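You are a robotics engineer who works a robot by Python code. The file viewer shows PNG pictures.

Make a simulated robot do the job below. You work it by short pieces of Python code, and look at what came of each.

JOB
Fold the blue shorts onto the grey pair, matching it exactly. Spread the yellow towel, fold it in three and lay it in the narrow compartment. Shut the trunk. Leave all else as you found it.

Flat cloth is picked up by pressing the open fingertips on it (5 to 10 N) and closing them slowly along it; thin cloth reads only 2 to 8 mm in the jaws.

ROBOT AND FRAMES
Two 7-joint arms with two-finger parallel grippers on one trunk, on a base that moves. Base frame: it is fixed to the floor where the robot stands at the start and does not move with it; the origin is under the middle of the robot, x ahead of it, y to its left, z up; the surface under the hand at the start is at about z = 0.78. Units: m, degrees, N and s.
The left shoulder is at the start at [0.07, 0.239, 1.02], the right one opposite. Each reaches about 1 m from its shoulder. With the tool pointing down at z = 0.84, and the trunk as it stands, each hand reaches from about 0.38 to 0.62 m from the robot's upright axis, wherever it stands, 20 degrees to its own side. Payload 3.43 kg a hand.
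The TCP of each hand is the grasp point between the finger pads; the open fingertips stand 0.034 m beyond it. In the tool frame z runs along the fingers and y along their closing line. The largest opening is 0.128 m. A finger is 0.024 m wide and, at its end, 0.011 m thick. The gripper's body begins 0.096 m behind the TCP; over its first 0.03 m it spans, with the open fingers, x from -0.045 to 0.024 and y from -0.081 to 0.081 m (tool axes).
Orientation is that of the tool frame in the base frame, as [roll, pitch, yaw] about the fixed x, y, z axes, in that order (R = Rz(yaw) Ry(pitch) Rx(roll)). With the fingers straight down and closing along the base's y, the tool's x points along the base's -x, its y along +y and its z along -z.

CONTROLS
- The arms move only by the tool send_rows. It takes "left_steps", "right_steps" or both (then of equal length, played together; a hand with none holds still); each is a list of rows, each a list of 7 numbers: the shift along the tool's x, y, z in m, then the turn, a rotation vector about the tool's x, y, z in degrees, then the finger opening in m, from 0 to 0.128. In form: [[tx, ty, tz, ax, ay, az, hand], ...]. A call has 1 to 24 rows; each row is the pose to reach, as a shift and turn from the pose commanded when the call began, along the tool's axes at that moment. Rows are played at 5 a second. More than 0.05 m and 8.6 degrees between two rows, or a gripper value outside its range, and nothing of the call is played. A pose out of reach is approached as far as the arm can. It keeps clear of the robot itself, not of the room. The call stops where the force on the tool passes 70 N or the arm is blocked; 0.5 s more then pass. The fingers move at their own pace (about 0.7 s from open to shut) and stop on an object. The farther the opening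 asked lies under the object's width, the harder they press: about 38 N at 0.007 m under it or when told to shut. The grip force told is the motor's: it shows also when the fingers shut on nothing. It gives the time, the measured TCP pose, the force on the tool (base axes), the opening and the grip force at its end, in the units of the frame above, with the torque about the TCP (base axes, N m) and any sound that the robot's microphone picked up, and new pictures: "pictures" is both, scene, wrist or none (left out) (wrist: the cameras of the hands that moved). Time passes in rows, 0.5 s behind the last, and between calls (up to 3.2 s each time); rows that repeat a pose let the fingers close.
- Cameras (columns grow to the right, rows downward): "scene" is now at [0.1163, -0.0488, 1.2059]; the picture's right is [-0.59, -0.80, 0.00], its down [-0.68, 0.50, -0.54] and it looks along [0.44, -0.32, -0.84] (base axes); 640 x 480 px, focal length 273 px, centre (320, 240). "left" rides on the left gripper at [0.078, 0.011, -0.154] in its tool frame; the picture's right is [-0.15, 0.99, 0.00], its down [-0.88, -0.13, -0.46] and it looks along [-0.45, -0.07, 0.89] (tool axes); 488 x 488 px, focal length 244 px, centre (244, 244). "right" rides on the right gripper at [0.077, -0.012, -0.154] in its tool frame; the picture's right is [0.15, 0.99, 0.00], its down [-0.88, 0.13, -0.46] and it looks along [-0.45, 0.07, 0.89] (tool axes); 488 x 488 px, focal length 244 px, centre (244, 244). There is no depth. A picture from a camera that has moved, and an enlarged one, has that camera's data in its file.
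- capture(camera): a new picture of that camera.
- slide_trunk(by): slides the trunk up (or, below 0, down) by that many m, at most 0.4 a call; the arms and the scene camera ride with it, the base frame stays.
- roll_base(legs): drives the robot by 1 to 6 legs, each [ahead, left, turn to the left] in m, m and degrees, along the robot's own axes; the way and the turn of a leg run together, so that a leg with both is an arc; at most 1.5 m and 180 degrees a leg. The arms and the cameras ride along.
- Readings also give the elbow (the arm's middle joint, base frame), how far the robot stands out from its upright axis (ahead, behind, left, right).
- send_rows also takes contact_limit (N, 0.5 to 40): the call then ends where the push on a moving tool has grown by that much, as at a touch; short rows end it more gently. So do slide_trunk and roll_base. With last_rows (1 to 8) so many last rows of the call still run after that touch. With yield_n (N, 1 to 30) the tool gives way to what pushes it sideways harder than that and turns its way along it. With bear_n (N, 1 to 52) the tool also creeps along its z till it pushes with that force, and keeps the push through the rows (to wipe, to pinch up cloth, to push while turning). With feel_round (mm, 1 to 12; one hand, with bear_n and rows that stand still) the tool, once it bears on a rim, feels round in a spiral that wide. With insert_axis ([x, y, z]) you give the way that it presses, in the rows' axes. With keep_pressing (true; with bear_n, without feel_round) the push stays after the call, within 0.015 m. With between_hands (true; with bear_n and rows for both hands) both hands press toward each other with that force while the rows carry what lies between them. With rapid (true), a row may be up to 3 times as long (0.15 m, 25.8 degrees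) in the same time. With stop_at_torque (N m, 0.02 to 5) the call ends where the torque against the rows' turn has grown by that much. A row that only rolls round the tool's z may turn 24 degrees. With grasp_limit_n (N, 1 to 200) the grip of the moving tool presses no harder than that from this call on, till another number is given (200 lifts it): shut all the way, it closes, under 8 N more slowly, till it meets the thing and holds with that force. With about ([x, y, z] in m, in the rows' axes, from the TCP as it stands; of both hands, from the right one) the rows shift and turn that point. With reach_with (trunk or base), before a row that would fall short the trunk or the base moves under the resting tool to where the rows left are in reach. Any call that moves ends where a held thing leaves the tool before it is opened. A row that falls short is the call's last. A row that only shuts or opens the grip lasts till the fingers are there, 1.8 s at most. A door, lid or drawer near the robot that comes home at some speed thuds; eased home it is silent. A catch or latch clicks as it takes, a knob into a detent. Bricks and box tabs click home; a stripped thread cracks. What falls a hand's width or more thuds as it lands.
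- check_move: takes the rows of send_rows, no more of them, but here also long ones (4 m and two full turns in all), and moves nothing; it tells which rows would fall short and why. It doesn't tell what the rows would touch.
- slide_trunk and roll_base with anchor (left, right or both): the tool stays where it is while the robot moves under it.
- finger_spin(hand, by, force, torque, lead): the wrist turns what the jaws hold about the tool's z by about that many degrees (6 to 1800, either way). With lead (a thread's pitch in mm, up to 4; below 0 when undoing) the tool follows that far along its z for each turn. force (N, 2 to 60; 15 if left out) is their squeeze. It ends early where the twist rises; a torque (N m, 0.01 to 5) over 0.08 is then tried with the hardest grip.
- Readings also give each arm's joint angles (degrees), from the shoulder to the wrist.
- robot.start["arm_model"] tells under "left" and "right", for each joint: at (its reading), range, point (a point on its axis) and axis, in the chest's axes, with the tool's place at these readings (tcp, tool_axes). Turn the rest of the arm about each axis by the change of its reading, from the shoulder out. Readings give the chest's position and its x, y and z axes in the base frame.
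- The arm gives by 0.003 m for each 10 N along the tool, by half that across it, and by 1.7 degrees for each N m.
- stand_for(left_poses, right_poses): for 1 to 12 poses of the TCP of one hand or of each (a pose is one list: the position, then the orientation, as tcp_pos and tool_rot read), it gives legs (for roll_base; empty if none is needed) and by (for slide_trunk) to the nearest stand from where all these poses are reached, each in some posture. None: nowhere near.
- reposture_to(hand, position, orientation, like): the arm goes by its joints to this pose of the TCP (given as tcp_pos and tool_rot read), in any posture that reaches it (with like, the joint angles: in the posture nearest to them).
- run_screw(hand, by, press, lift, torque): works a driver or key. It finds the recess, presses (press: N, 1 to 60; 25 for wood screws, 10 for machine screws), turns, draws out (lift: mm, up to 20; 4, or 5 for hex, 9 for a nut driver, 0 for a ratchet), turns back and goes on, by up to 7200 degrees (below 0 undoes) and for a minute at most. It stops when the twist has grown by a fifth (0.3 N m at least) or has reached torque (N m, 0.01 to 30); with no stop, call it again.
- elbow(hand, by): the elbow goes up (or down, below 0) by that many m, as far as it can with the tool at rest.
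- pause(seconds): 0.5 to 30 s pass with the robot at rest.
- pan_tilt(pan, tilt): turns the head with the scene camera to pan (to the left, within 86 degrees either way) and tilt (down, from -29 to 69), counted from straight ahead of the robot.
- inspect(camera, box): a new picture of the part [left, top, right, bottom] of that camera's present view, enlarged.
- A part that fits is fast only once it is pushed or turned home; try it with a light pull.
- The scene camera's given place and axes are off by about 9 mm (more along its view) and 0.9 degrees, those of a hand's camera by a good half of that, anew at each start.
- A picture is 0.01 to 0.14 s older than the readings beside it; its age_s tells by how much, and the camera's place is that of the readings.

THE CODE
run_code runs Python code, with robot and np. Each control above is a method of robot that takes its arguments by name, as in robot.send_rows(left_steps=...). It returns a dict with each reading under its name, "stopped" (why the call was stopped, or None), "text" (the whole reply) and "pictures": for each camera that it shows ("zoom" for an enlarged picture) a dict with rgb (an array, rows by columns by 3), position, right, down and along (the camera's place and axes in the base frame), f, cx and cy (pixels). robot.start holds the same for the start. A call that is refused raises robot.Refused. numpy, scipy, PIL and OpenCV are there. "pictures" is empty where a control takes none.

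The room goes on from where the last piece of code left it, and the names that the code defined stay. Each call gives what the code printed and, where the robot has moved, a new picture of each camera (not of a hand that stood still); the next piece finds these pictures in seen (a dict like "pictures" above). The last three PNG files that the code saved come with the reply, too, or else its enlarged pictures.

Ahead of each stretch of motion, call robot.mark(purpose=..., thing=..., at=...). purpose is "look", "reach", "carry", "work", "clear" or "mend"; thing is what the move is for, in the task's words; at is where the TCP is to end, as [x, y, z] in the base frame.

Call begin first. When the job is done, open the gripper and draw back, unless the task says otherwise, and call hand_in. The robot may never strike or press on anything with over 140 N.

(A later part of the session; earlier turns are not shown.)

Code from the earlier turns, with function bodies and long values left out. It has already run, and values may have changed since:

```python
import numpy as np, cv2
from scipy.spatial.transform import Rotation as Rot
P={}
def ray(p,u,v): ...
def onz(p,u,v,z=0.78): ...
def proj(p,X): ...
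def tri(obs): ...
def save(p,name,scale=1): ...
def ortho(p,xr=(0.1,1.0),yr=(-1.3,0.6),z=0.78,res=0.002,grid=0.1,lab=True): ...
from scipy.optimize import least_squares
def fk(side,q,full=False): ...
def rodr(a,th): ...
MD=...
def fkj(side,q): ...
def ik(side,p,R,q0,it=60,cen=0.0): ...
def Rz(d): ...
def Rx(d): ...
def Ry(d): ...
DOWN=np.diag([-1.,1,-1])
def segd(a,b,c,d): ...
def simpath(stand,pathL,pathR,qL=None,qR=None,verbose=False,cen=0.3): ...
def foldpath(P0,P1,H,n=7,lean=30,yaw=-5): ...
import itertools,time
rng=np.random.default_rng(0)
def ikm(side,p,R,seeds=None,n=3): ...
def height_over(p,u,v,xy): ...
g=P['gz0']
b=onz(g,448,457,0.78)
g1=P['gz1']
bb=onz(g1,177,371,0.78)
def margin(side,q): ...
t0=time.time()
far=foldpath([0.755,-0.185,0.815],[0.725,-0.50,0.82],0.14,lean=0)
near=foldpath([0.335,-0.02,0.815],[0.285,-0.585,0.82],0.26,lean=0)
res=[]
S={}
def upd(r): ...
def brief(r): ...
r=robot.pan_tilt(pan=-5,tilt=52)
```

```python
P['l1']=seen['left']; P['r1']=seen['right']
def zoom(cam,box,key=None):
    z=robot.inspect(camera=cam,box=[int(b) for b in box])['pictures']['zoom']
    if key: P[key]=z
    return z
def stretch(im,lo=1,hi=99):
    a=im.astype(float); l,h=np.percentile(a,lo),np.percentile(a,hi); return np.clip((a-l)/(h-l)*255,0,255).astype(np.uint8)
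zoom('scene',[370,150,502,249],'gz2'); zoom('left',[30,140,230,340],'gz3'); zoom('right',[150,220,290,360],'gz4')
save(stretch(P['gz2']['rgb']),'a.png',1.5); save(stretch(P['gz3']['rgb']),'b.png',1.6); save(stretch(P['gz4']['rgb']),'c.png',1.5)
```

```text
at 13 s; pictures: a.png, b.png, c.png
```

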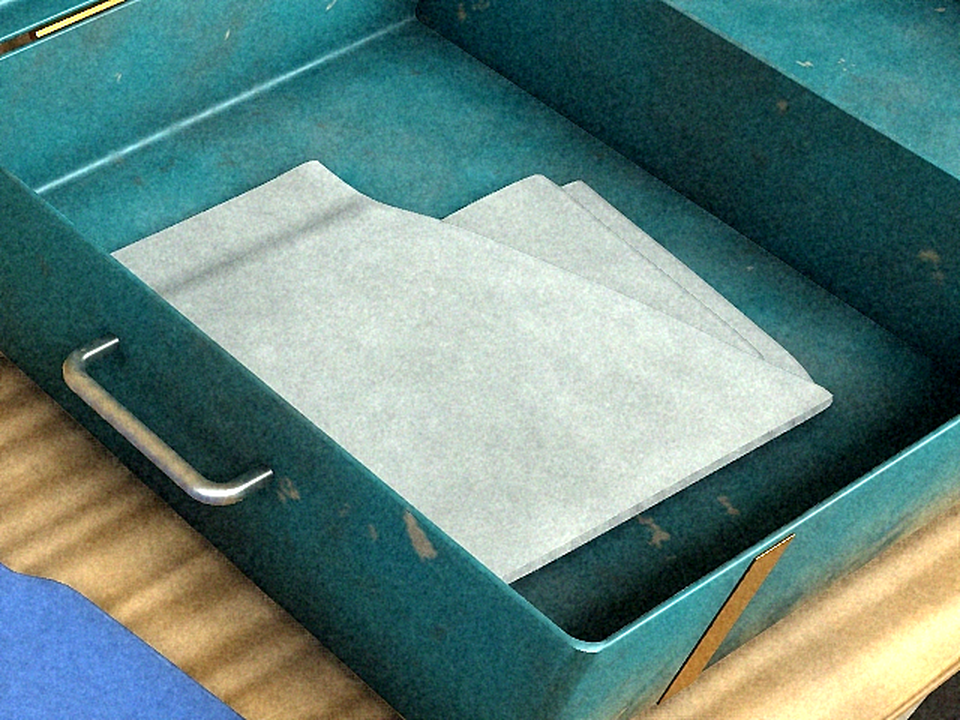

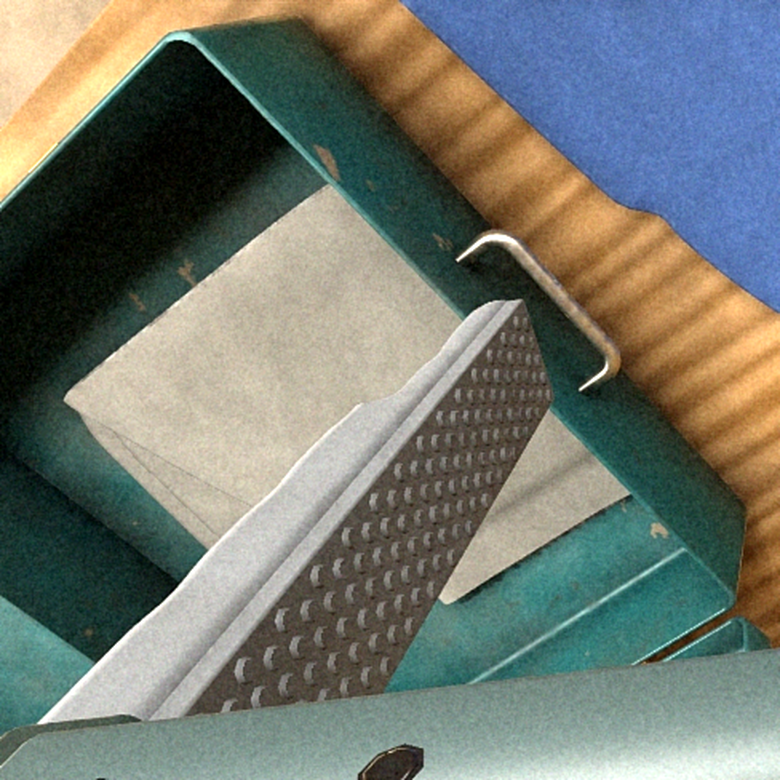

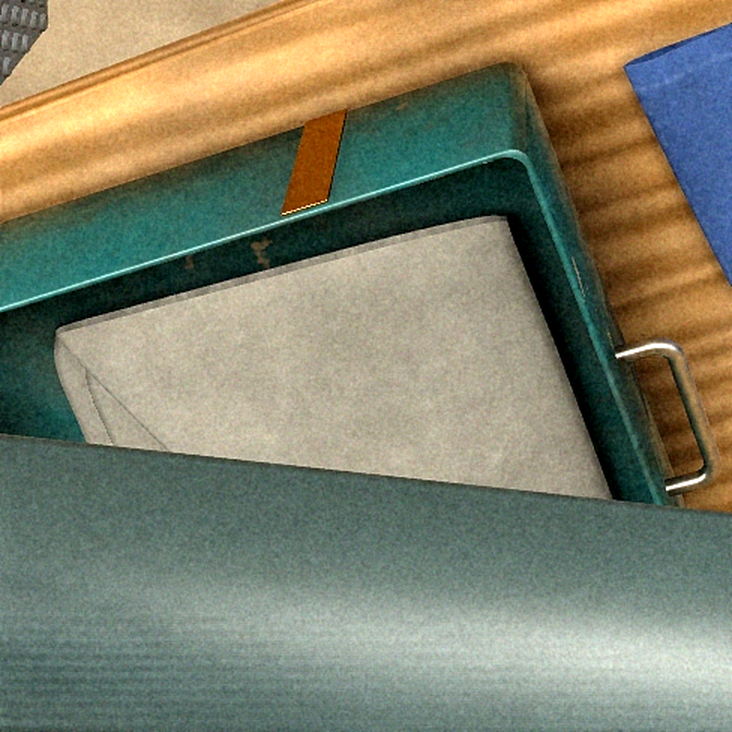

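```python
from scipy.spatial import cKDTree
from scipy import ndimage as ndi
from skimage import measure if False else None
```

```text
Traceback (most recent call last):
  File "code11", line 4
    from skimage import measure if False else None
                                ^^
SyntaxError: invalid syntax
at 13 s; pictures: none, as the robot has not moved
```

```python
from scipy.spatial import cKDTree
from scipy import ndimage as ndi
def blue_edge(p):
    a=cv2.GaussianBlur(p['rgb'].astype(np.float32),(0,0),0.7)
    s=(a[...,2]-a[...,0])/(a.sum(-1)+1)
    g=(a[...,2]-a[...,1])/(a.sum(-1)+1)
    m=((s>0.06)&(g>0.04)).astype(np.uint8)
    m=cv2.morphologyEx(m,cv2.MORPH_OPEN,np.ones((3,3)))
    n,lab,st,_=cv2.connectedComponentsWithStats(m); keep=[i for i in range(1,n) if st[i,4]>1500]
    m=np.isin(lab,keep).astype(np.uint8)
    d=a[...,2]-a[...,0]
    cs,_=cv2.findContours(m,cv2.RETR_EXTERNAL,cv2.CHAIN_APPROX_NONE); out=[]
    for c in cs:
        c=c[:,0].astype(float); cs_=ndi.gaussian_filter1d(c,2,axis=0,mode='wrap'); t=np.roll(cs_,-1,0)-np.roll(cs_,1,0); t/=np.linalg.norm(t,axis=1)[:,None]+1e-9
        nn=np.c_[-t[:,1],t[:,0]]
        for x,n_,t_ in zip(cs_,nn,t):
            if not(6<x[0]<m.shape[1]-7 and 6<x[1]<m.shape[0]-7): continue
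            ks=np.linspace(-4,4,17); q=x+ks[:,None]*n_
            v=ndi.map_coordinates(d,[q[:,1],q[:,0]],order=1); sv=ndi.map_coordinates(s,[q[:,1],q[:,0]],order=1)
            if v[0]<v[-1]: v=v[::-1]; q=q[::-1]; sv=sv[::-1]
            if sv[-1]>-0.09 or sv[0]<0.06: continue
            mid=(v[0]+v[-1])/2; k=np.argmax(v<mid); f=(v[k-1]-mid)/(v[k-1]-v[k])
            out.append(np.r_[q[k-1]+f*(q[k]-q[k-1])+0.5,t_])
    return np.array(out)
CAL={'scene':np.zeros(6),'left':np.zeros(6),'right':np.zeros(6)}
def corr(p,cam,c=None):
    c=CAL[cam] if c is None else c
    B=np.array([p['right'],p['down'],p['along']]).T
    B2=B@Rot.from_rotvec(c[3:]).as_matrix()
    q=dict(p); q['position']=np.array(p['position'])+B@c[:3]; q['right'],q['down'],q['along']=B2.T; return q
def onzv(p,uv,z):
    d=np.array(p['along'])+np.outer((uv[:,0]-p['cx'])/p['f'],p['right'])+np.outer((uv[:,1]-p['cy'])/p['f'],p['down'])
    o=np.array(p['position']); return o+d*((z-o[2])/d[:,2])[:,None]
views=[('s0','scene'),('s2','scene'),('s3','scene'),('s4','scene'),('l0','left'),('l1','left'),('r0','right'),('r1','right')]
E={k:blue_edge(P[k]) for k,_ in views}; print({k:len(v) for k,v in E.items()})
def world(x):
    cal={'scene':x[:6],'left':x[6:12],'right':x[12:18]}; z=0.78+x[18]; W={}
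    for k,c in views:
        p=corr(P[k],c,cal[c]); A=onzv(p,E[k][:,:2],z); B=onzv(p,E[k][:,:2]+E[k][:,2:],z); T=(B-A)[:,:2]; T/=np.linalg.norm(T,axis=1)[:,None]
        W[k]=(A[:,:2],T)
    return W
sig=np.r_[[.004,.004,.007],[.009]*3,[.003]*3,[.005]*3,[.003]*3,[.005]*3,.005]
x=np.zeros(19)
for it in range(6):
    W=world(x); pairs=[]
    for (a,_),(b,_) in itertools.combinations(views,2):
        d,j=cKDTree(W[b][0]).query(W[a][0]); ok=(d<(0.025 if it<2 else 0.008))&(np.abs((W[a][1]*W[b][1][j]).sum(1))>0.95)
        i=np.where(ok)[0][::4]; pairs.append((a,b,i,j[i]))
    def f(x):
        W=world(x); r=[]
        for a,b,i,j in pairs:
            D=W[a][0][i]-W[b][0][j]; T=W[b][1][j]; r.append((D[:,0]*T[:,1]-D[:,1]*T[:,0])/0.004)
        return np.r_[np.concatenate(r),x/sig]
    so=least_squares(f,x,loss='soft_l1',x_scale=sig); x=so.x; print(it,np.sqrt(np.mean(so.fun[:-19]**2))*4,'mm')
print(x[:6],x[6:12],x[12:18],x[18])
CAL={'scene':x[:6],'left':x[6:12],'right':x[12:18]}; ZT=0.78+x[18]
W=world(x); im=np.zeros((650,800,3),np.uint8)
cols=[(255,0,0),(255,128,0),(255,255,0),(255,0,255),(0,255,0),(0,255,255),(80,80,255),(255,255,255)]
for (k,_),c in zip(views,cols):
    for X in W[k][0]:
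        r_,c_=int((0.85-X[0])*1000),int((0.1-X[1])*1000)
        if 0<=r_<650 and 0<=c_<800: im[r_,c_]=c
save(im,'a.png',1.3)
```

```text
{'s0': 850, 's2': 824, 's3': 669, 's4': 659, 'l0': 479, 'l1': 729, 'r0': 750, 'r1': 469}
0 1.9362489809816075 mm
1 1.3934430572953858 mm
2 1.061561294037197 mm
3 1.0668592887268584 mm
4 1.0706795894857875 mm
5 1.068389941912644 mm
[ 0.0064 -0.0081  0.0024 -0.0006 -0.0018  0.0052] [ 0.0017  0.0021 -0.0009 -0.0008 -0.0027  0.0017] [ 0.0072  0.0034 -0.0026  0.0008  0.0027  0.0036] 0.005244695469549891
at 13 s; pictures: a.png
```

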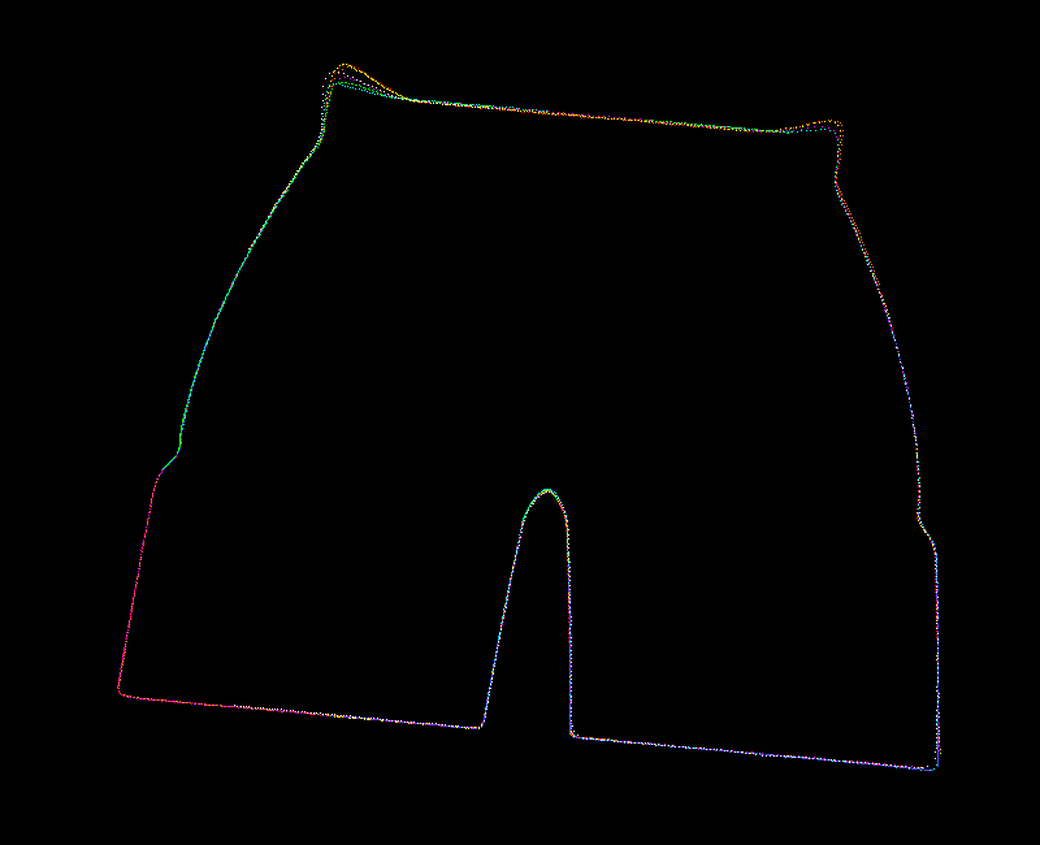

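```python
def C(k,cam=None):
    cam=cam or {'s':'scene','l':'left','r':'right'}[k[0]]; return corr(P[k],cam)
g2,g3,g4,g0=C('gz2','scene'),C('gz3','left'),C('gz4','right'),C('gz0','scene')
print('fold outer corner',tri([(g2,832/1.5,397/1.5),(g3,65/1.6,400/1.6),(g4,56/1.5,330/1.5),(g0,541,167)]))
print('waist outer corner',tri([(g2,316/1.5,160/1.5),(g3,452/1.6,604/1.6),(g0,143,121)]))
print('hem1',tri([(g2,540/1.5,174/1.5),(g0,298,99)]),'hem2',tri([(g2,582/1.5,180/1.5),(g0,325,98)]))
print('box corner',tri([(g2,592/1.5,650/1.5),(g3,178/1.6,35/1.6),(g4,520/1.5,153/1.5),(g0,462,287)]))
ims=[ortho(g,xr=(0.15,0.7),yr=(-1.15,-0.6),z=0.80,res=0.001,grid=0.05) for g in (g2,g3,g4)]
save(np.hstack(ims),'a.png')
z1=zoom('scene',[195,340,300,419]); save(z1,'b.png')
z2=zoom('left',[390,120,470,200]); save(z2,'c.png')
```

```text
fold outer corner (array([ 0.2632, -0.9839,  0.7948]), [array([1.8, 1.1]), array([ 2. , -0.4]), array([0.4, 2.2]), array([ 1.8, -0.2])])
waist outer corner (array([ 0.541 , -0.939 ,  0.7947]), [array([-0.3,  0.2]), array([-0.8,  0.2]), array([-0.8,  0.4])])
hem1 (array([ 0.4574, -1.0271,  0.7902]), [array([0. , 0.1]), array([-0.1,  0. ])]) hem2 (array([ 0.442 , -1.0446,  0.7865]), [array([-0.8, -0.1]), array([ 0.8, -0. ])])
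box corner (array([ 0.232 , -0.6716,  0.8868]), [array([-0.9, -0. ]), array([ 1.8, -0.8]), array([-1. ,  0.1]), array([ 1.4, -2. ])])
at 13 s; pictures: a.png, b.png, c.png
```

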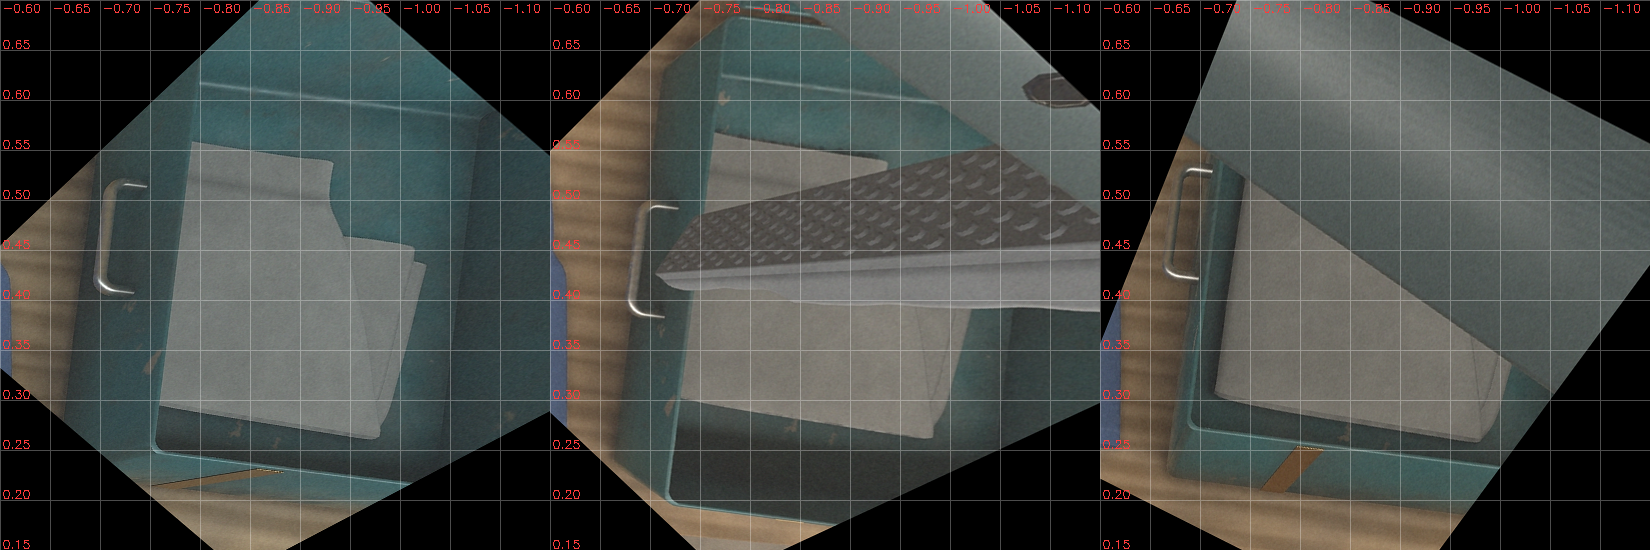

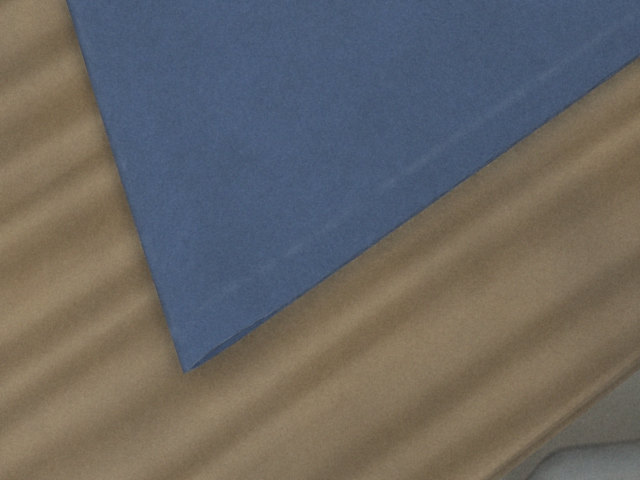

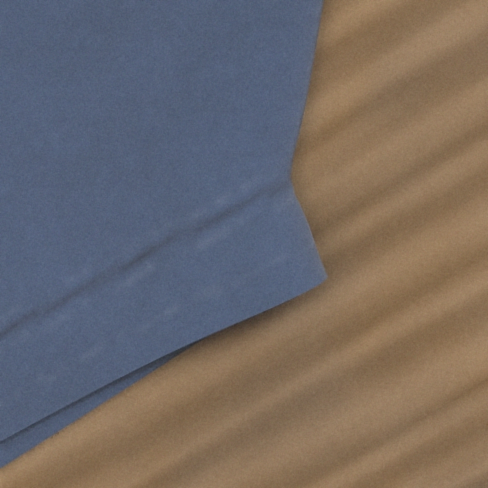

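```python
from scipy.spatial.transform import Slerp
from scipy.interpolate import PchipInterpolator, CubicSpline
def pose(side):
    return np.array(S[side+'_tcp_pos'],float), Rot.from_euler('xyz',S[side+'_tool_rot'],degrees=True).as_matrix()
OPEN={'left':0.128,'right':0.128}
def torows(side,poses):
    p0,R0=pose(side); rows=[]
    for p,R,o in poses:
        rows.append([float(v) for v in np.r_[R0.T@(np.array(p)-p0),np.degrees(Rot.from_matrix(R0.T@R).as_rotvec()),np.clip(o,0,0.128)]])
    return rows
def curve(side,wps,n,ease=0.6,start=None):
    """wps: (p,R,open) waypoints after the present pose; smooth path in n rows"""
    p0,R0=pose(side); W=[start or (p0,R0,OPEN[side])]+list(wps)
    Pp=np.array([w[0] for w in W],float); Rs=Rot.from_matrix(np.array([w[1] for w in W])); O=np.array([w[2] for w in W])
    d=np.maximum(np.linalg.norm(np.diff(Pp,axis=0),axis=1),np.array([(Rs[i].inv()*Rs[i+1]).magnitude() for i in range(len(W)-1)])*0.33)+1e-4
    s=np.r_[0,np.cumsum(d)]; s/=s[-1]
    t=np.arange(1,n+1)/n; t=(1-ease)*t+ease*(0.5-0.5*np.cos(np.pi*t)); t=np.clip(t,0,1)
    pp=PchipInterpolator(s,Pp)(t) if len(W)>2 else Pp[0]+np.outer(t,Pp[1]-Pp[0])
    RR=Slerp(s,Rs)(t).as_matrix(); oo=np.interp(t,s,O)
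    return list(zip(pp,RR,oo))
def maxstep(side,poses):
    p0,R0=pose(side); W=[(p0,R0,0)]+list(poses)
    return max(np.linalg.norm(np.array(W[i+1][0])-W[i][0]) for i in range(len(poses))), max(np.degrees(Rot.from_matrix(W[i][1].T@W[i+1][1]).magnitude()) for i in range(len(poses)))
def kw_(L,R):
    kw={}
    if L: kw['left_steps']=torows('left',L)
    if R: kw['right_steps']=torows('right',R)
    return kw
def chk(L=None,R=None):
    for s,x in(('left',L),('right',R)):
        if x: print(s,'max step',np.round(maxstep(s,x),3))
    print(robot.check_move(**kw_(L,R))['text'])
def go(L=None,R=None,quiet=False,**k):
    r=robot.send_rows(**kw_(L,R),**k)
    if L: OPEN['left']=L[-1][2]
    if R: OPEN['right']=R[-1][2]
    (upd if quiet else brief)(r); return r
def tool(yaw=0,rx=0,ry=0):
    return Rz(yaw)@Rx(rx)@Ry(ry)@DOWN
W=world(x); allp=np.vstack([W[k][0] for k in('s0','s4','l0','l1','r0')])
O=np.array([0.473,-0.321]); th=-5.2
def best_sym():
    def f(v):
        a=np.array([np.cos(v[1]),np.sin(v[1])]); b=np.array([-a[1],a[0]]); o=O+v[0]*b
        A=(allp-o)@a; B=(allp-o)@b; k=A<0.25
        return cKDTree(np.c_[A,-B]).query(np.c_[A,B][k])[0]
    return least_squares(f,[0,np.radians(th)],loss='soft_l1',f_scale=0.002,x_scale=[.001,.003],diff_step=None).x
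v=best_sym(); th=np.degrees(v[1]); A_=np.array([np.cos(v[1]),np.sin(v[1])]); B_=np.array([-A_[1],A_[0]]); O=O+v[0]*B_; print(O,th)
aa=(allp-O)@A_; bb=(allp-O)@B_
for a in(-0.17,-0.15,-0.1,-0.03,0.0,0.02,0.1,0.2,0.24,0.26,0.275): 
    k=np.abs(aa-a)<0.003; print(a,np.median(bb[k&(bb>0.15)]).round(4),np.median(bb[k&(bb<-0.15)]).round(4))
print('hem',np.median(aa[(aa<-0.17)&(np.abs(bb)>0.08)&(np.abs(bb)<0.28)]),'waist',np.median(aa[(aa>0.25)&(np.abs(bb)<0.12)]))
def sh(a,b,z): return np.r_[O+a*A_+b*B_,z]
gL=sh(0.26,0.194-0.0175,0.86); gR=sh(-0.158,0.312-0.0175,0.86); print(gL,gR)
L=curve('left',[(np.array([0.66,-0.27,1.02]),tool(-15),0.09),(gL,tool(th),0.065)],22,ease=0.4)
R=curve('right',[(np.array([0.27,-0.40,1.10]),tool(-25),0.11),(np.array([0.34,-0.12,0.93]),tool(-10),0.08),(gR,tool(th),0.065)],22,ease=0.3)
chk(L,R)
```

```text
[ 0.4729 -0.3218] -5.133848255946887
-0.17 0.3154 -0.3161
-0.15 0.3137 -0.3143
-0.1 0.3094 -0.3096
-0.03 0.3026 -0.3027
0.0 0.2881 -0.288
0.02 0.285 -0.2842
0.1 0.2685 -0.2689
0.2 0.2276 -0.2278
0.24 0.2056 -0.2061
0.26 0.1974 -0.1988
0.275 0.1963 -0.1991
hem -0.1876366703418151 waist 0.28992808236420364
[ 0.7477 -0.1693  0.86  ] [ 0.3419 -0.0143  0.86  ]
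left max step [0.03  1.787]
right max step [0.043 1.902]
every row is in reach
at 13 s; pictures: scene
```

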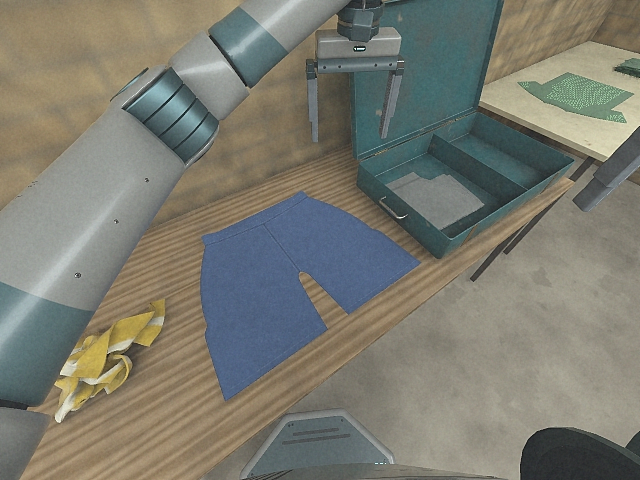

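```python
gL=sh(0.262,0.197-0.0175,0.845); gR=sh(-0.16,0.3145-0.0175,0.845)
TG=tool(th,rx=-1.5)   # outer (+y) finger a little lower
print((TG@np.array([0,0.03,0.034]))[2],(TG@np.array([0,-0.03,0.034]))[2])
robot.mark(purpose='reach',thing='blue shorts',at=list(gL))
L=curve('left',[(np.array([0.66,-0.27,1.02]),tool(-15),0.09),(gL,TG,0.065)],22,ease=0.5)
R=curve('right',[(np.array([0.27,-0.40,1.10]),tool(-25),0.11),(np.array([0.34,-0.12,0.93]),tool(-10),0.08),(gR,TG,0.065)],22,ease=0.4)
r=go(L,R)
```

```text
-0.03477365749840514 -0.03320304059993275
t 19.1 stopped: None
left p [ 0.7492 -0.1644  0.8464] rot [-178.4, 0.1, 175.1] F [0.6, 0.1, -0.8] open 0.0651 grip 0.0 q [68.5, 35.4, -83.0, 70.4, 75.7, -77.4, 65.3]
right p [ 0.3397 -0.0108  0.8455] rot [-178.3, -0.4, 175.0] F [1.1, 3.1, -0.5] open 0.0648 grip 0.0 q [71.1, -15.6, -110.4, 105.6, -111.5, 82.7, -83.7]
base [0.0011, 0.0034, -34.7] chest [0.006, -0.001, 1.2889]
  > left joints allow a turn about the tool's z of: [230.0, -110.0]
  > right joints allow a turn about the tool's z of: [280.0, -90.0]
at 19 s; pictures: scene, right, left
```

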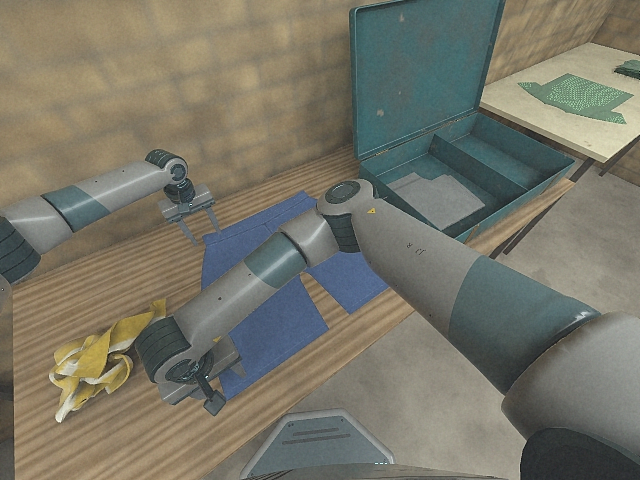

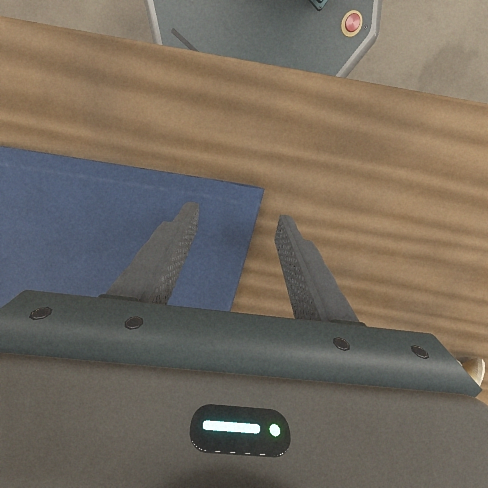

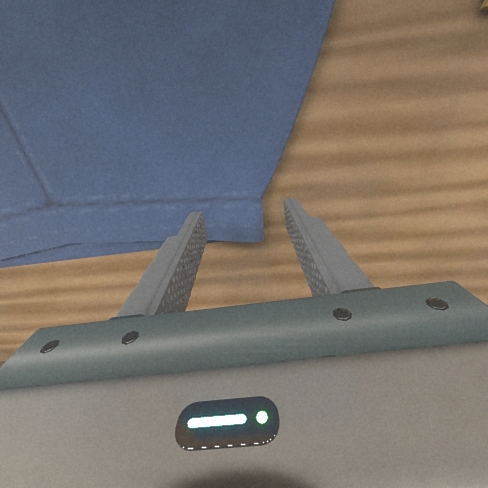

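```python
def snap(key):
    for c in('scene','left','right'):
        if c in seen: P[c[0]+key]=seen[c]
def drawtips(im,side,xr,yr,res,p=None,R=None,o=None):
    if p is None: p,R=pose(side); o=S[side+'_opening']
    for sg in(1,-1):
        q=np.array([p+R@np.array([a,sg*(o/2+b),0.034]) for a,b in((-.012,0),(.012,0),(.012,.011),(-.012,.011))])
        cv2.polylines(im,[np.round(np.c_[(yr[1]-q[:,1])/res,(xr[1]-q[:,0])/res]).astype(np.int32)],True,(255,0,0),1)
    return im
def handview(side,key=None,z=0.784,h=0.1,res=0.0004):
    p,R=pose(side); xr=(p[0]-h,p[0]+h); yr=(p[1]-h,p[1]+h)
    pic=corr(P[key] if key else seen[side],side)
    return drawtips(ortho(pic,xr,yr,z=z,res=res,grid=0.05),side,xr,yr,res)
snap('5')
save(np.hstack([handview('left'),handview('right')]),'a.png')
# fingertip corners as the calibrated cameras expect them
for s in('left','right'):
    p,R=pose(s); o=S[s+'_opening']; pic=corr(seen[s],s)
    print(s,[np.round(proj(pic,p+R@np.array([a,sg*o/2,0.034])),1) for sg in(-1,1) for a in(.012,-.012)])
zl=zoom('left',[160,160,340,340]); zr=zoom('right',[150,160,330,340]); save(np.hstack([zl['rgb'],zr['rgb']]),'b.png')
```

```text
left [array([201.4, 214.1]), array([207.7, 240. ]), array([280.4, 202.8]), array([282.7, 229.8])]
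right [array([197.2, 203.5]), array([195.5, 230.5]), array([275.8, 214.4]), array([270.2, 240.2])]
at 19 s; pictures: a.png, b.png
```

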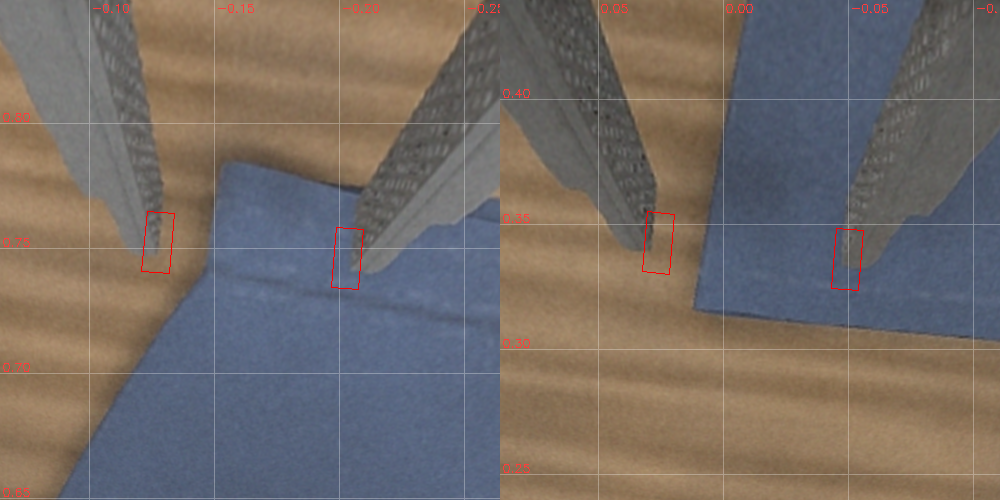

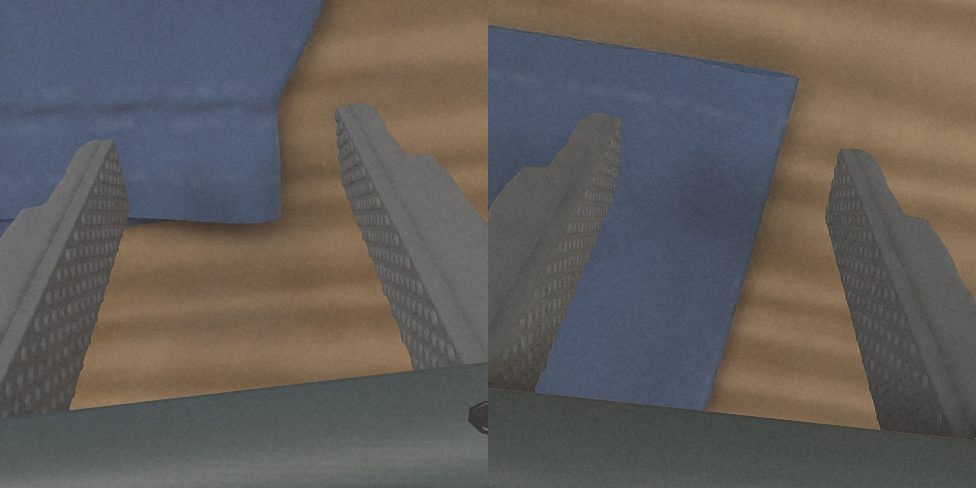

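```python
def still(side,n,o=None,dp=(0,0,0)):
    p,R=pose(side); return [(p+np.array(dp)*(i+1)/n,R,OPEN[side] if o is None else o) for i in range(n)]
F0={s:np.array(S[s+'_ft_force']) for s in('left','right')}
def down_rows(side,z,n,hold):
    p,R=pose(side); a=curve(side,[(np.r_[p[:2],z],R,OPEN[side])],n,ease=0.3); return a+[a[-1]]*hold
r=go(down_rows('left',0.824,3,4),down_rows('right',0.824,3,4),bear_n=7)
```

```text
t 20.7 stopped: None
left p [ 0.7491 -0.1656  0.8151] rot [-177.9, 0.2, 175.2] F [1.0, 1.4, 8.3] open 0.0648 grip 0.0 q [65.9, 34.0, -82.6, 67.0, 74.5, -74.4, 63.5]
right p [ 0.3396 -0.0109  0.8151] rot [-178.3, -0.2, 175.0] F [0.8, 1.8, 8.6] open 0.0644 grip 0.1 q [68.8, -15.7, -113.3, 102.7, -113.9, 80.5, -84.9]
base [0.0011, 0.0034, -34.7] chest [0.0044, -0.0007, 1.2891]
  > left joints allow a turn about the tool's z of: [230.0, -110.0]
  > right joints allow a turn about the tool's z of: [280.0, -90.0]
at 21 s; pictures: scene, right, left
```

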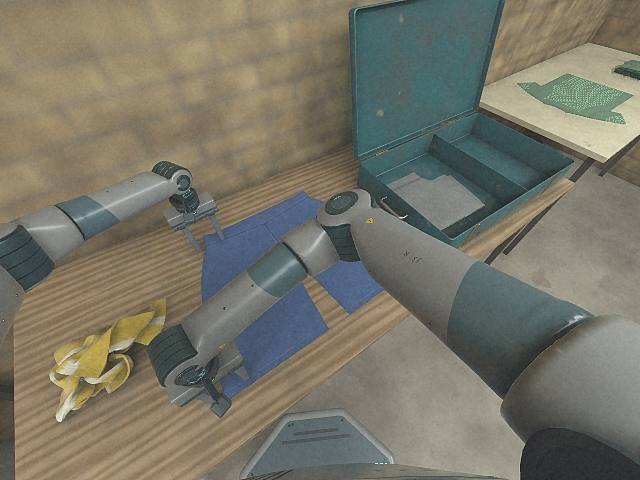

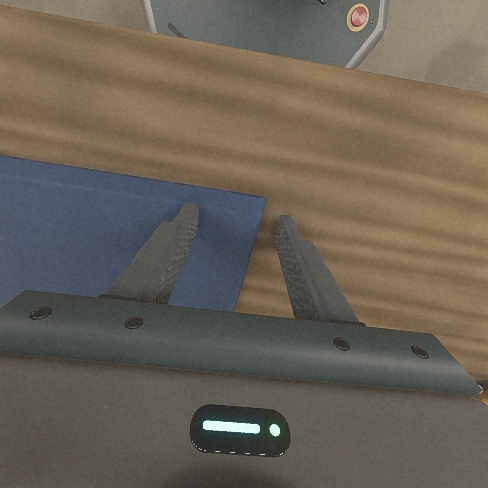

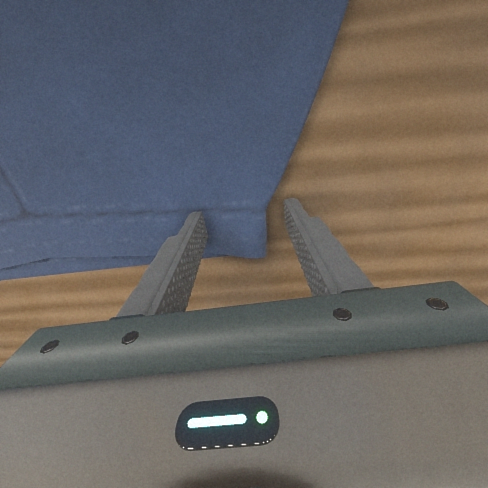

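```python
def closing(side,shift,n=10,hold=2,o1=0.0):
    p,R=pose(side); o0=OPEN[side]; out=[]
    for i in range(1,n+1):
        f=i/n; out.append((p+np.array(shift)*f,R,o0+(o1-o0)*f))
    return out+[out[-1]]*hold
sft=np.r_[-B_*0.028,0]
r=go(closing('left',sft),closing('right',sft),bear_n=6)
zl=zoom('left',[160,140,340,320]); zr=zoom('right',[150,140,330,320]); save(np.hstack([zl['rgb'],zr['rgb']]),'b.png')
```

```text
t 23.3 stopped: None
left p [ 0.7466 -0.1927  0.8169] rot [-178.5, 0.0, 175.0] F [-0.6, 2.7, 5.1] open 0.0063 grip 6.7 q [66.6, 30.2, -82.4, 63.2, 74.3, -75.6, 63.3]
right p [ 0.3374 -0.0378  0.8161] rot [-178.5, 0.2, 175.1] F [1.9, 3.5, 3.8] open 0.0081 grip 36.1 q [70.0, -12.1, -113.6, 106.0, -114.9, 79.7, -85.1]
base [0.0011, 0.0034, -34.7] chest [0.0048, -0.0006, 1.2889]
  > left joints allow a turn about the tool's z of: [230.0, -110.0]
  > right joints allow a turn about the tool's z of: [280.0, -90.0]
at 23 s; pictures: scene, right, left, b.png
```

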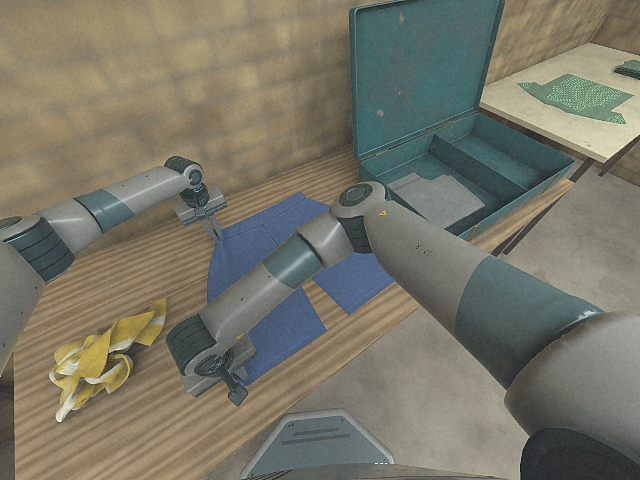

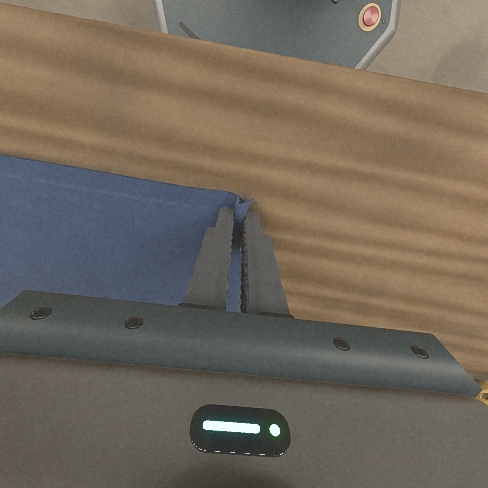

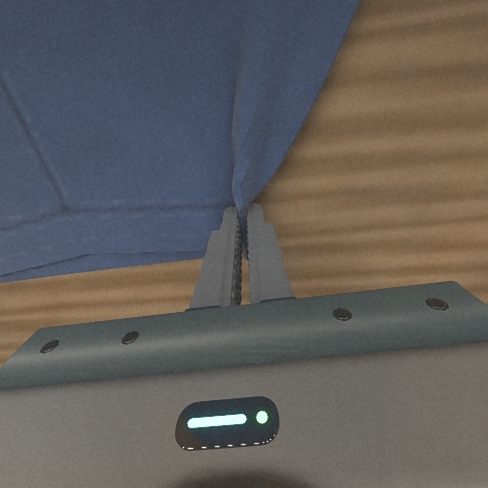

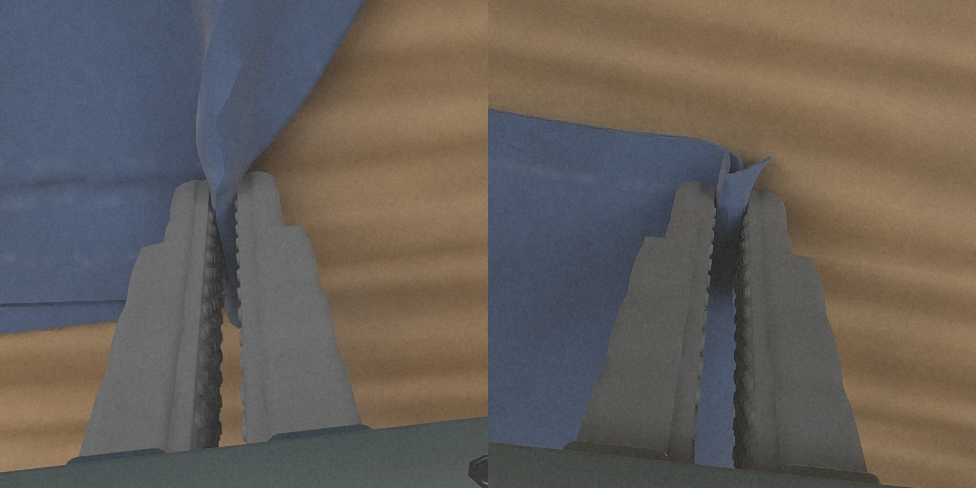

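```python
def ab(p): return np.array([(p[:2]-O)@A_,(p[:2]-O)@B_])
pL,RL=pose('left'); pR,RR=pose('right'); (aL,rL),(aR,rR)=ab(pL),ab(pR); print(aL,rL,aR,rR)
Z0=0.817
robot.mark(purpose='work',thing='blue shorts',at=list(sh(aR,-rR,0.822)))
L=curve('left',[(sh(aL,0.135,Z0+0.035),tool(th),0),(sh(aL,0.095,Z0+0.088),tool(th),0)],14,ease=0.7)
R=curve('right',[(sh(aR,0.215,Z0+0.075),tool(th),0),(sh(aR,0.105,Z0+0.19),tool(th),0)],14,ease=0.7)
L=[L[0]]+L; R=[R[0]]+R
chk(L,R); r=go(L,R)
```

```text
0.2610217885153844 0.153055241509174 -0.1603975261487865 0.2707175176556969
left max step [0.01  0.354]
right max step [0.025 0.361]
every row is in reach
t 26.8 stopped: None
left p [ 0.7412 -0.2516  0.9022] rot [180.0, 0.0, 174.9] F [-0.4, 0.6, -1.1] open 0.0063 grip 6.6 q [73.4, 24.7, -80.4, 61.5, 75.4, -84.8, 66.0]
right p [ 0.3224 -0.2038  1.0052] rot [-179.8, -0.3, 174.9] F [1.9, 3.3, -0.7] open 0.0078 grip 35.8 q [89.7, 11.9, -98.0, 128.1, -95.2, 84.1, -93.2]
base [0.0011, 0.0034, -34.7] chest [0.0055, -0.003, 1.2889]
  > left joints allow a turn about the tool's z of: [230.0, -110.0]
  > right joints allow a turn about the tool's z of: [270.0, -70.0]
at 27 s; pictures: scene, right, left
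```

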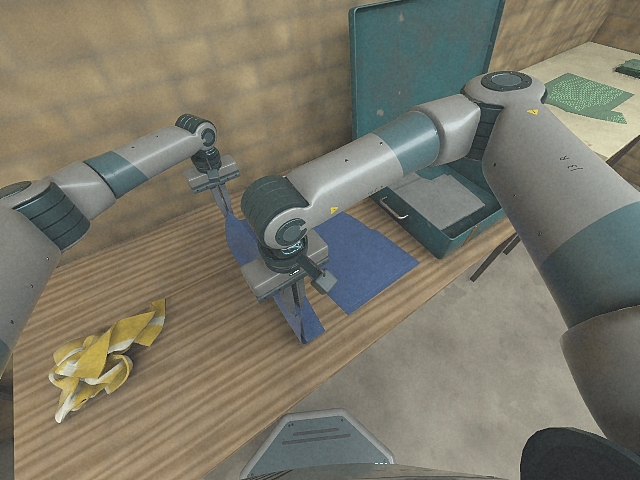

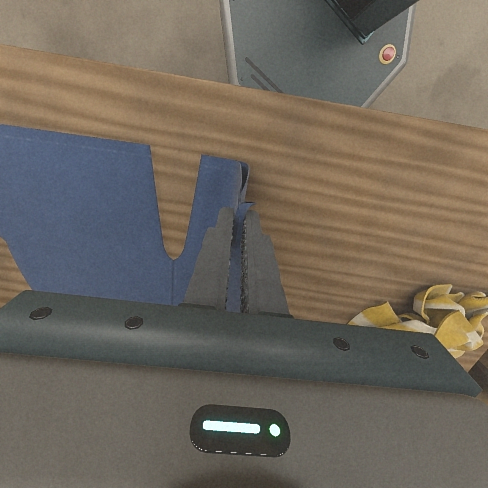

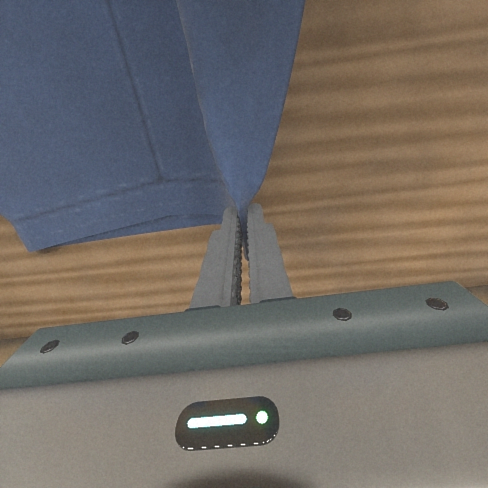

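```python
def leg_to(dxy,turn=0):
    h=S['robot x, y, heading'][2]; v=Rz(h).T@np.r_[dxy,0]; return [float(v[0]),float(v[1]),float(turn)]
r=robot.roll_base(legs=[leg_to(-0.2*B_)]); brief(r)
print(ab(pose('left')[0]),ab(pose('right')[0]))
```

```text
t 30.0 stopped: None
left p [ 0.7226 -0.4498  0.9023] rot [-179.9, 0.1, 175.0] F [0.1, 0.5, -1.1] open 0.0063 grip 7.2 q [73.4, 24.8, -80.4, 61.7, 75.4, -84.8, 66.1]
right p [ 0.3037 -0.4027  1.005 ] rot [-179.8, -0.3, 174.9] F [1.8, 2.4, -0.4] open 0.0078 grip 35.6 q [89.7, 11.8, -98.0, 128.1, -95.2, 84.2, -93.2]
base [-0.0183, -0.1993, -34.7] chest [-0.0132, -0.202, 1.2889]
[ 0.2601 -0.1052] [-0.1613 -0.0957]
at 30 s; pictures: scene, right, left
```

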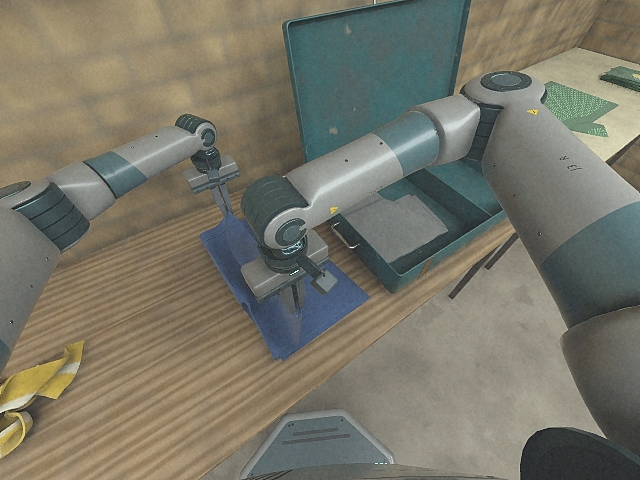

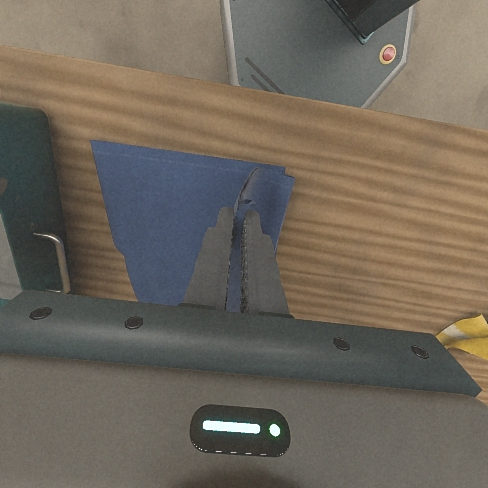

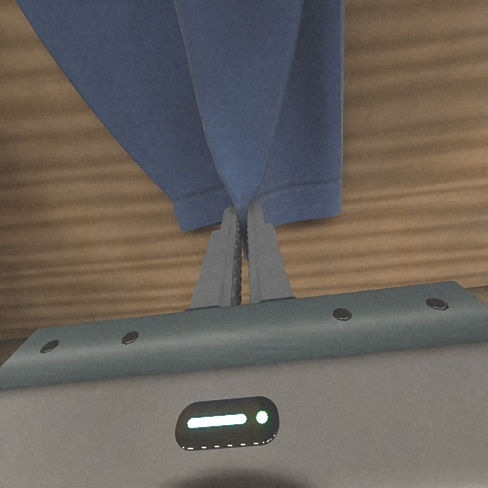

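```python
snap('6')
OUT=allp.copy()
def over(im,pts,xr,yr,res,col=(255,0,0)):
    for X in pts:
        r_,c_=int((xr[1]-X[0])/res),int((yr[1]-X[1])/res)
        if 0<=r_<im.shape[0] and 0<=c_<im.shape[1]: im[r_,c_]=col
    return im
xr,yr=(0.2,0.85),(-0.72,-0.22)
save(np.hstack([over(ortho(C(k),xr,yr,z=0.785,res=0.001,grid=0.05),OUT[::3],xr,yr,0.001) for k in('s6','l6','r6')]),'a.png')
zoom('scene',[180,180,380,380])
```

```text
at 30 s; pictures: a.png
```

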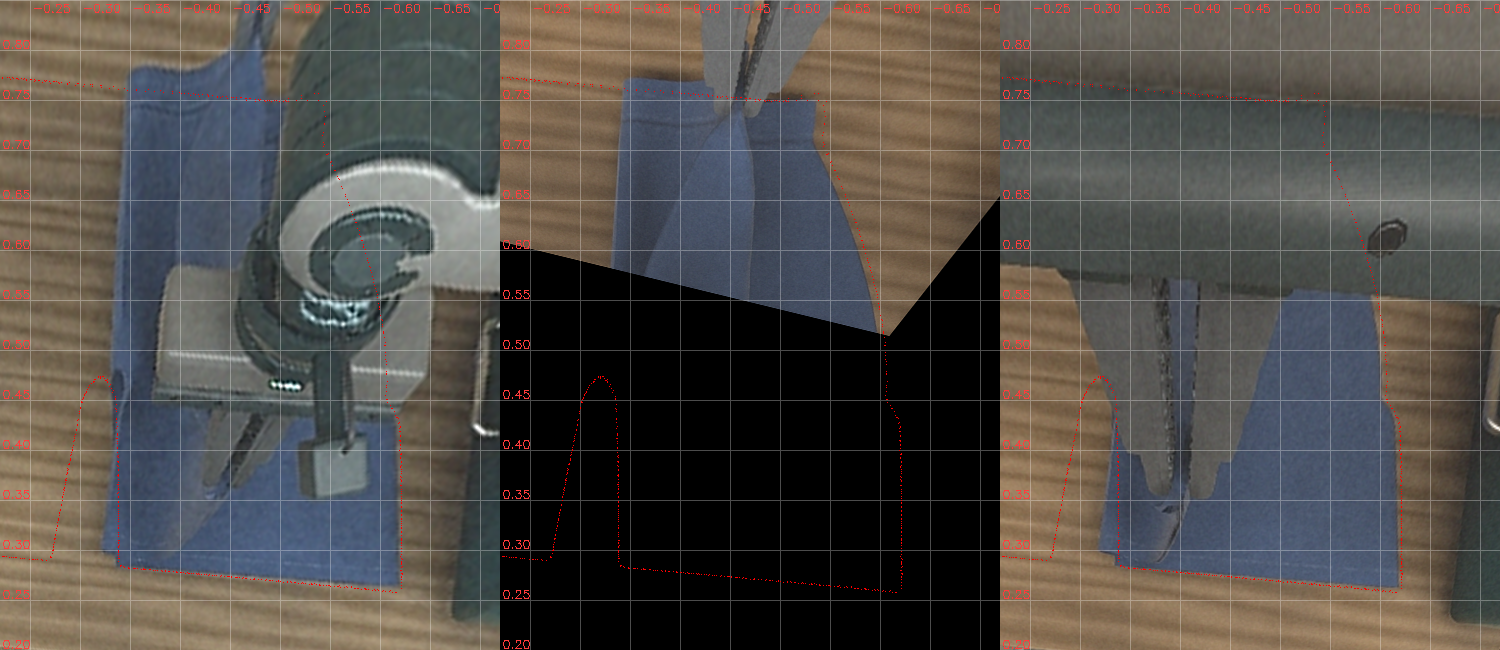

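```python
def tip(p,R): return np.array(p)-0.034*R[:,2]     # TCP for a given fingertip point
TL,TR=tool(th,rx=15),tool(th,rx=8)
eL=tip(sh(aL+0.002,-0.150,0.794),TL); eR=tip(sh(aR+0.002,-0.268,0.793),TR)
L=curve('left',[(tip(sh(aL+0.001,-0.128,0.835),tool(th,rx=8)),tool(th,rx=8),0),(eL,TL,0)],14,ease=0.7)
R=curve('right',[(tip(sh(aR+0.001,-0.195,0.895),tool(th,rx=4)),tool(th,rx=4),0),(eR,TR,0)],14,ease=0.7)
chk(L,R)
```

```text
left max step [0.009 1.613]
right max step [0.025 0.836]
left hand would fall short: row 11, 12, 13, 14 (row 11: the arm is stretched; short by 0.004 m and 0.0 degrees; the last pose is in reach with the trunk moved by -0.1 m; with reach_with the robot looks for a place from which the rows are in reach)
at 30 s; pictures: scene
```

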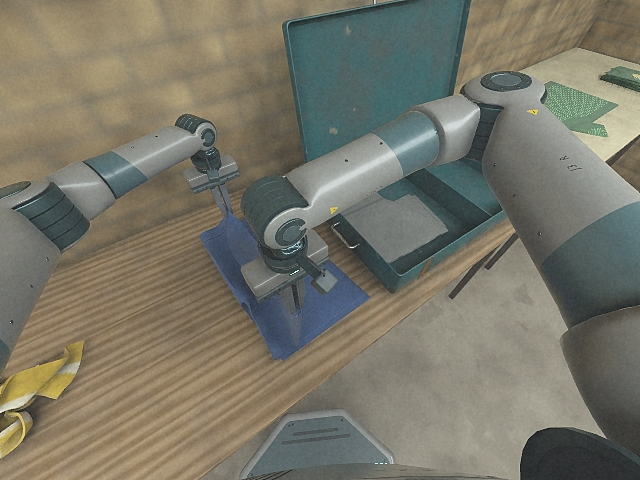

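```python
TL,TR=tool(th,rx=0),tool(th,rx=0)
eL=tip(sh(aL+0.002,-0.150,0.793),TL); eR=tip(sh(aR+0.002,-0.268,0.792),TR)
L=curve('left',[(tip(sh(aL+0.001,-0.128,0.835),TL),TL,0),(eL,TL,0)],12,ease=0.7)
R=curve('right',[(tip(sh(aR+0.001,-0.195,0.895),TR),TR,0),(eR,TR,0)],12,ease=0.7)
t=robot.check_move(**kw_(L,R))['text']; print(t)
if 'every row' in t:
    r=go(L,R)
    save(zoom('scene',[170,170,400,400]),'a.png')
```

```text
every row is in reach
t 33.8 stopped: None
left p [ 0.7214 -0.4946  0.8271] rot [180.0, 0.1, 175.0] F [-1.0, 0.0, 0.0] open 0.0063 grip 7.7 q [69.4, 13.9, -80.4, 42.5, 72.9, -78.0, 58.5]
right p [ 0.2911 -0.5745  0.8265] rot [179.9, 0.2, 174.9] F [2.0, 3.0, 0.7] open 0.0081 grip 35.3 q [76.4, 32.5, -111.1, 116.4, -114.5, 70.5, -119.5]
base [-0.0183, -0.1992, -34.7] chest [-0.0141, -0.2032, 1.2885]
  > left joints allow a turn about the tool's z of: [230.0, -120.0]
  > right joints allow a turn about the tool's z of: [320.0, -60.0]
at 34 s; pictures: scene, right, left, a.png
```

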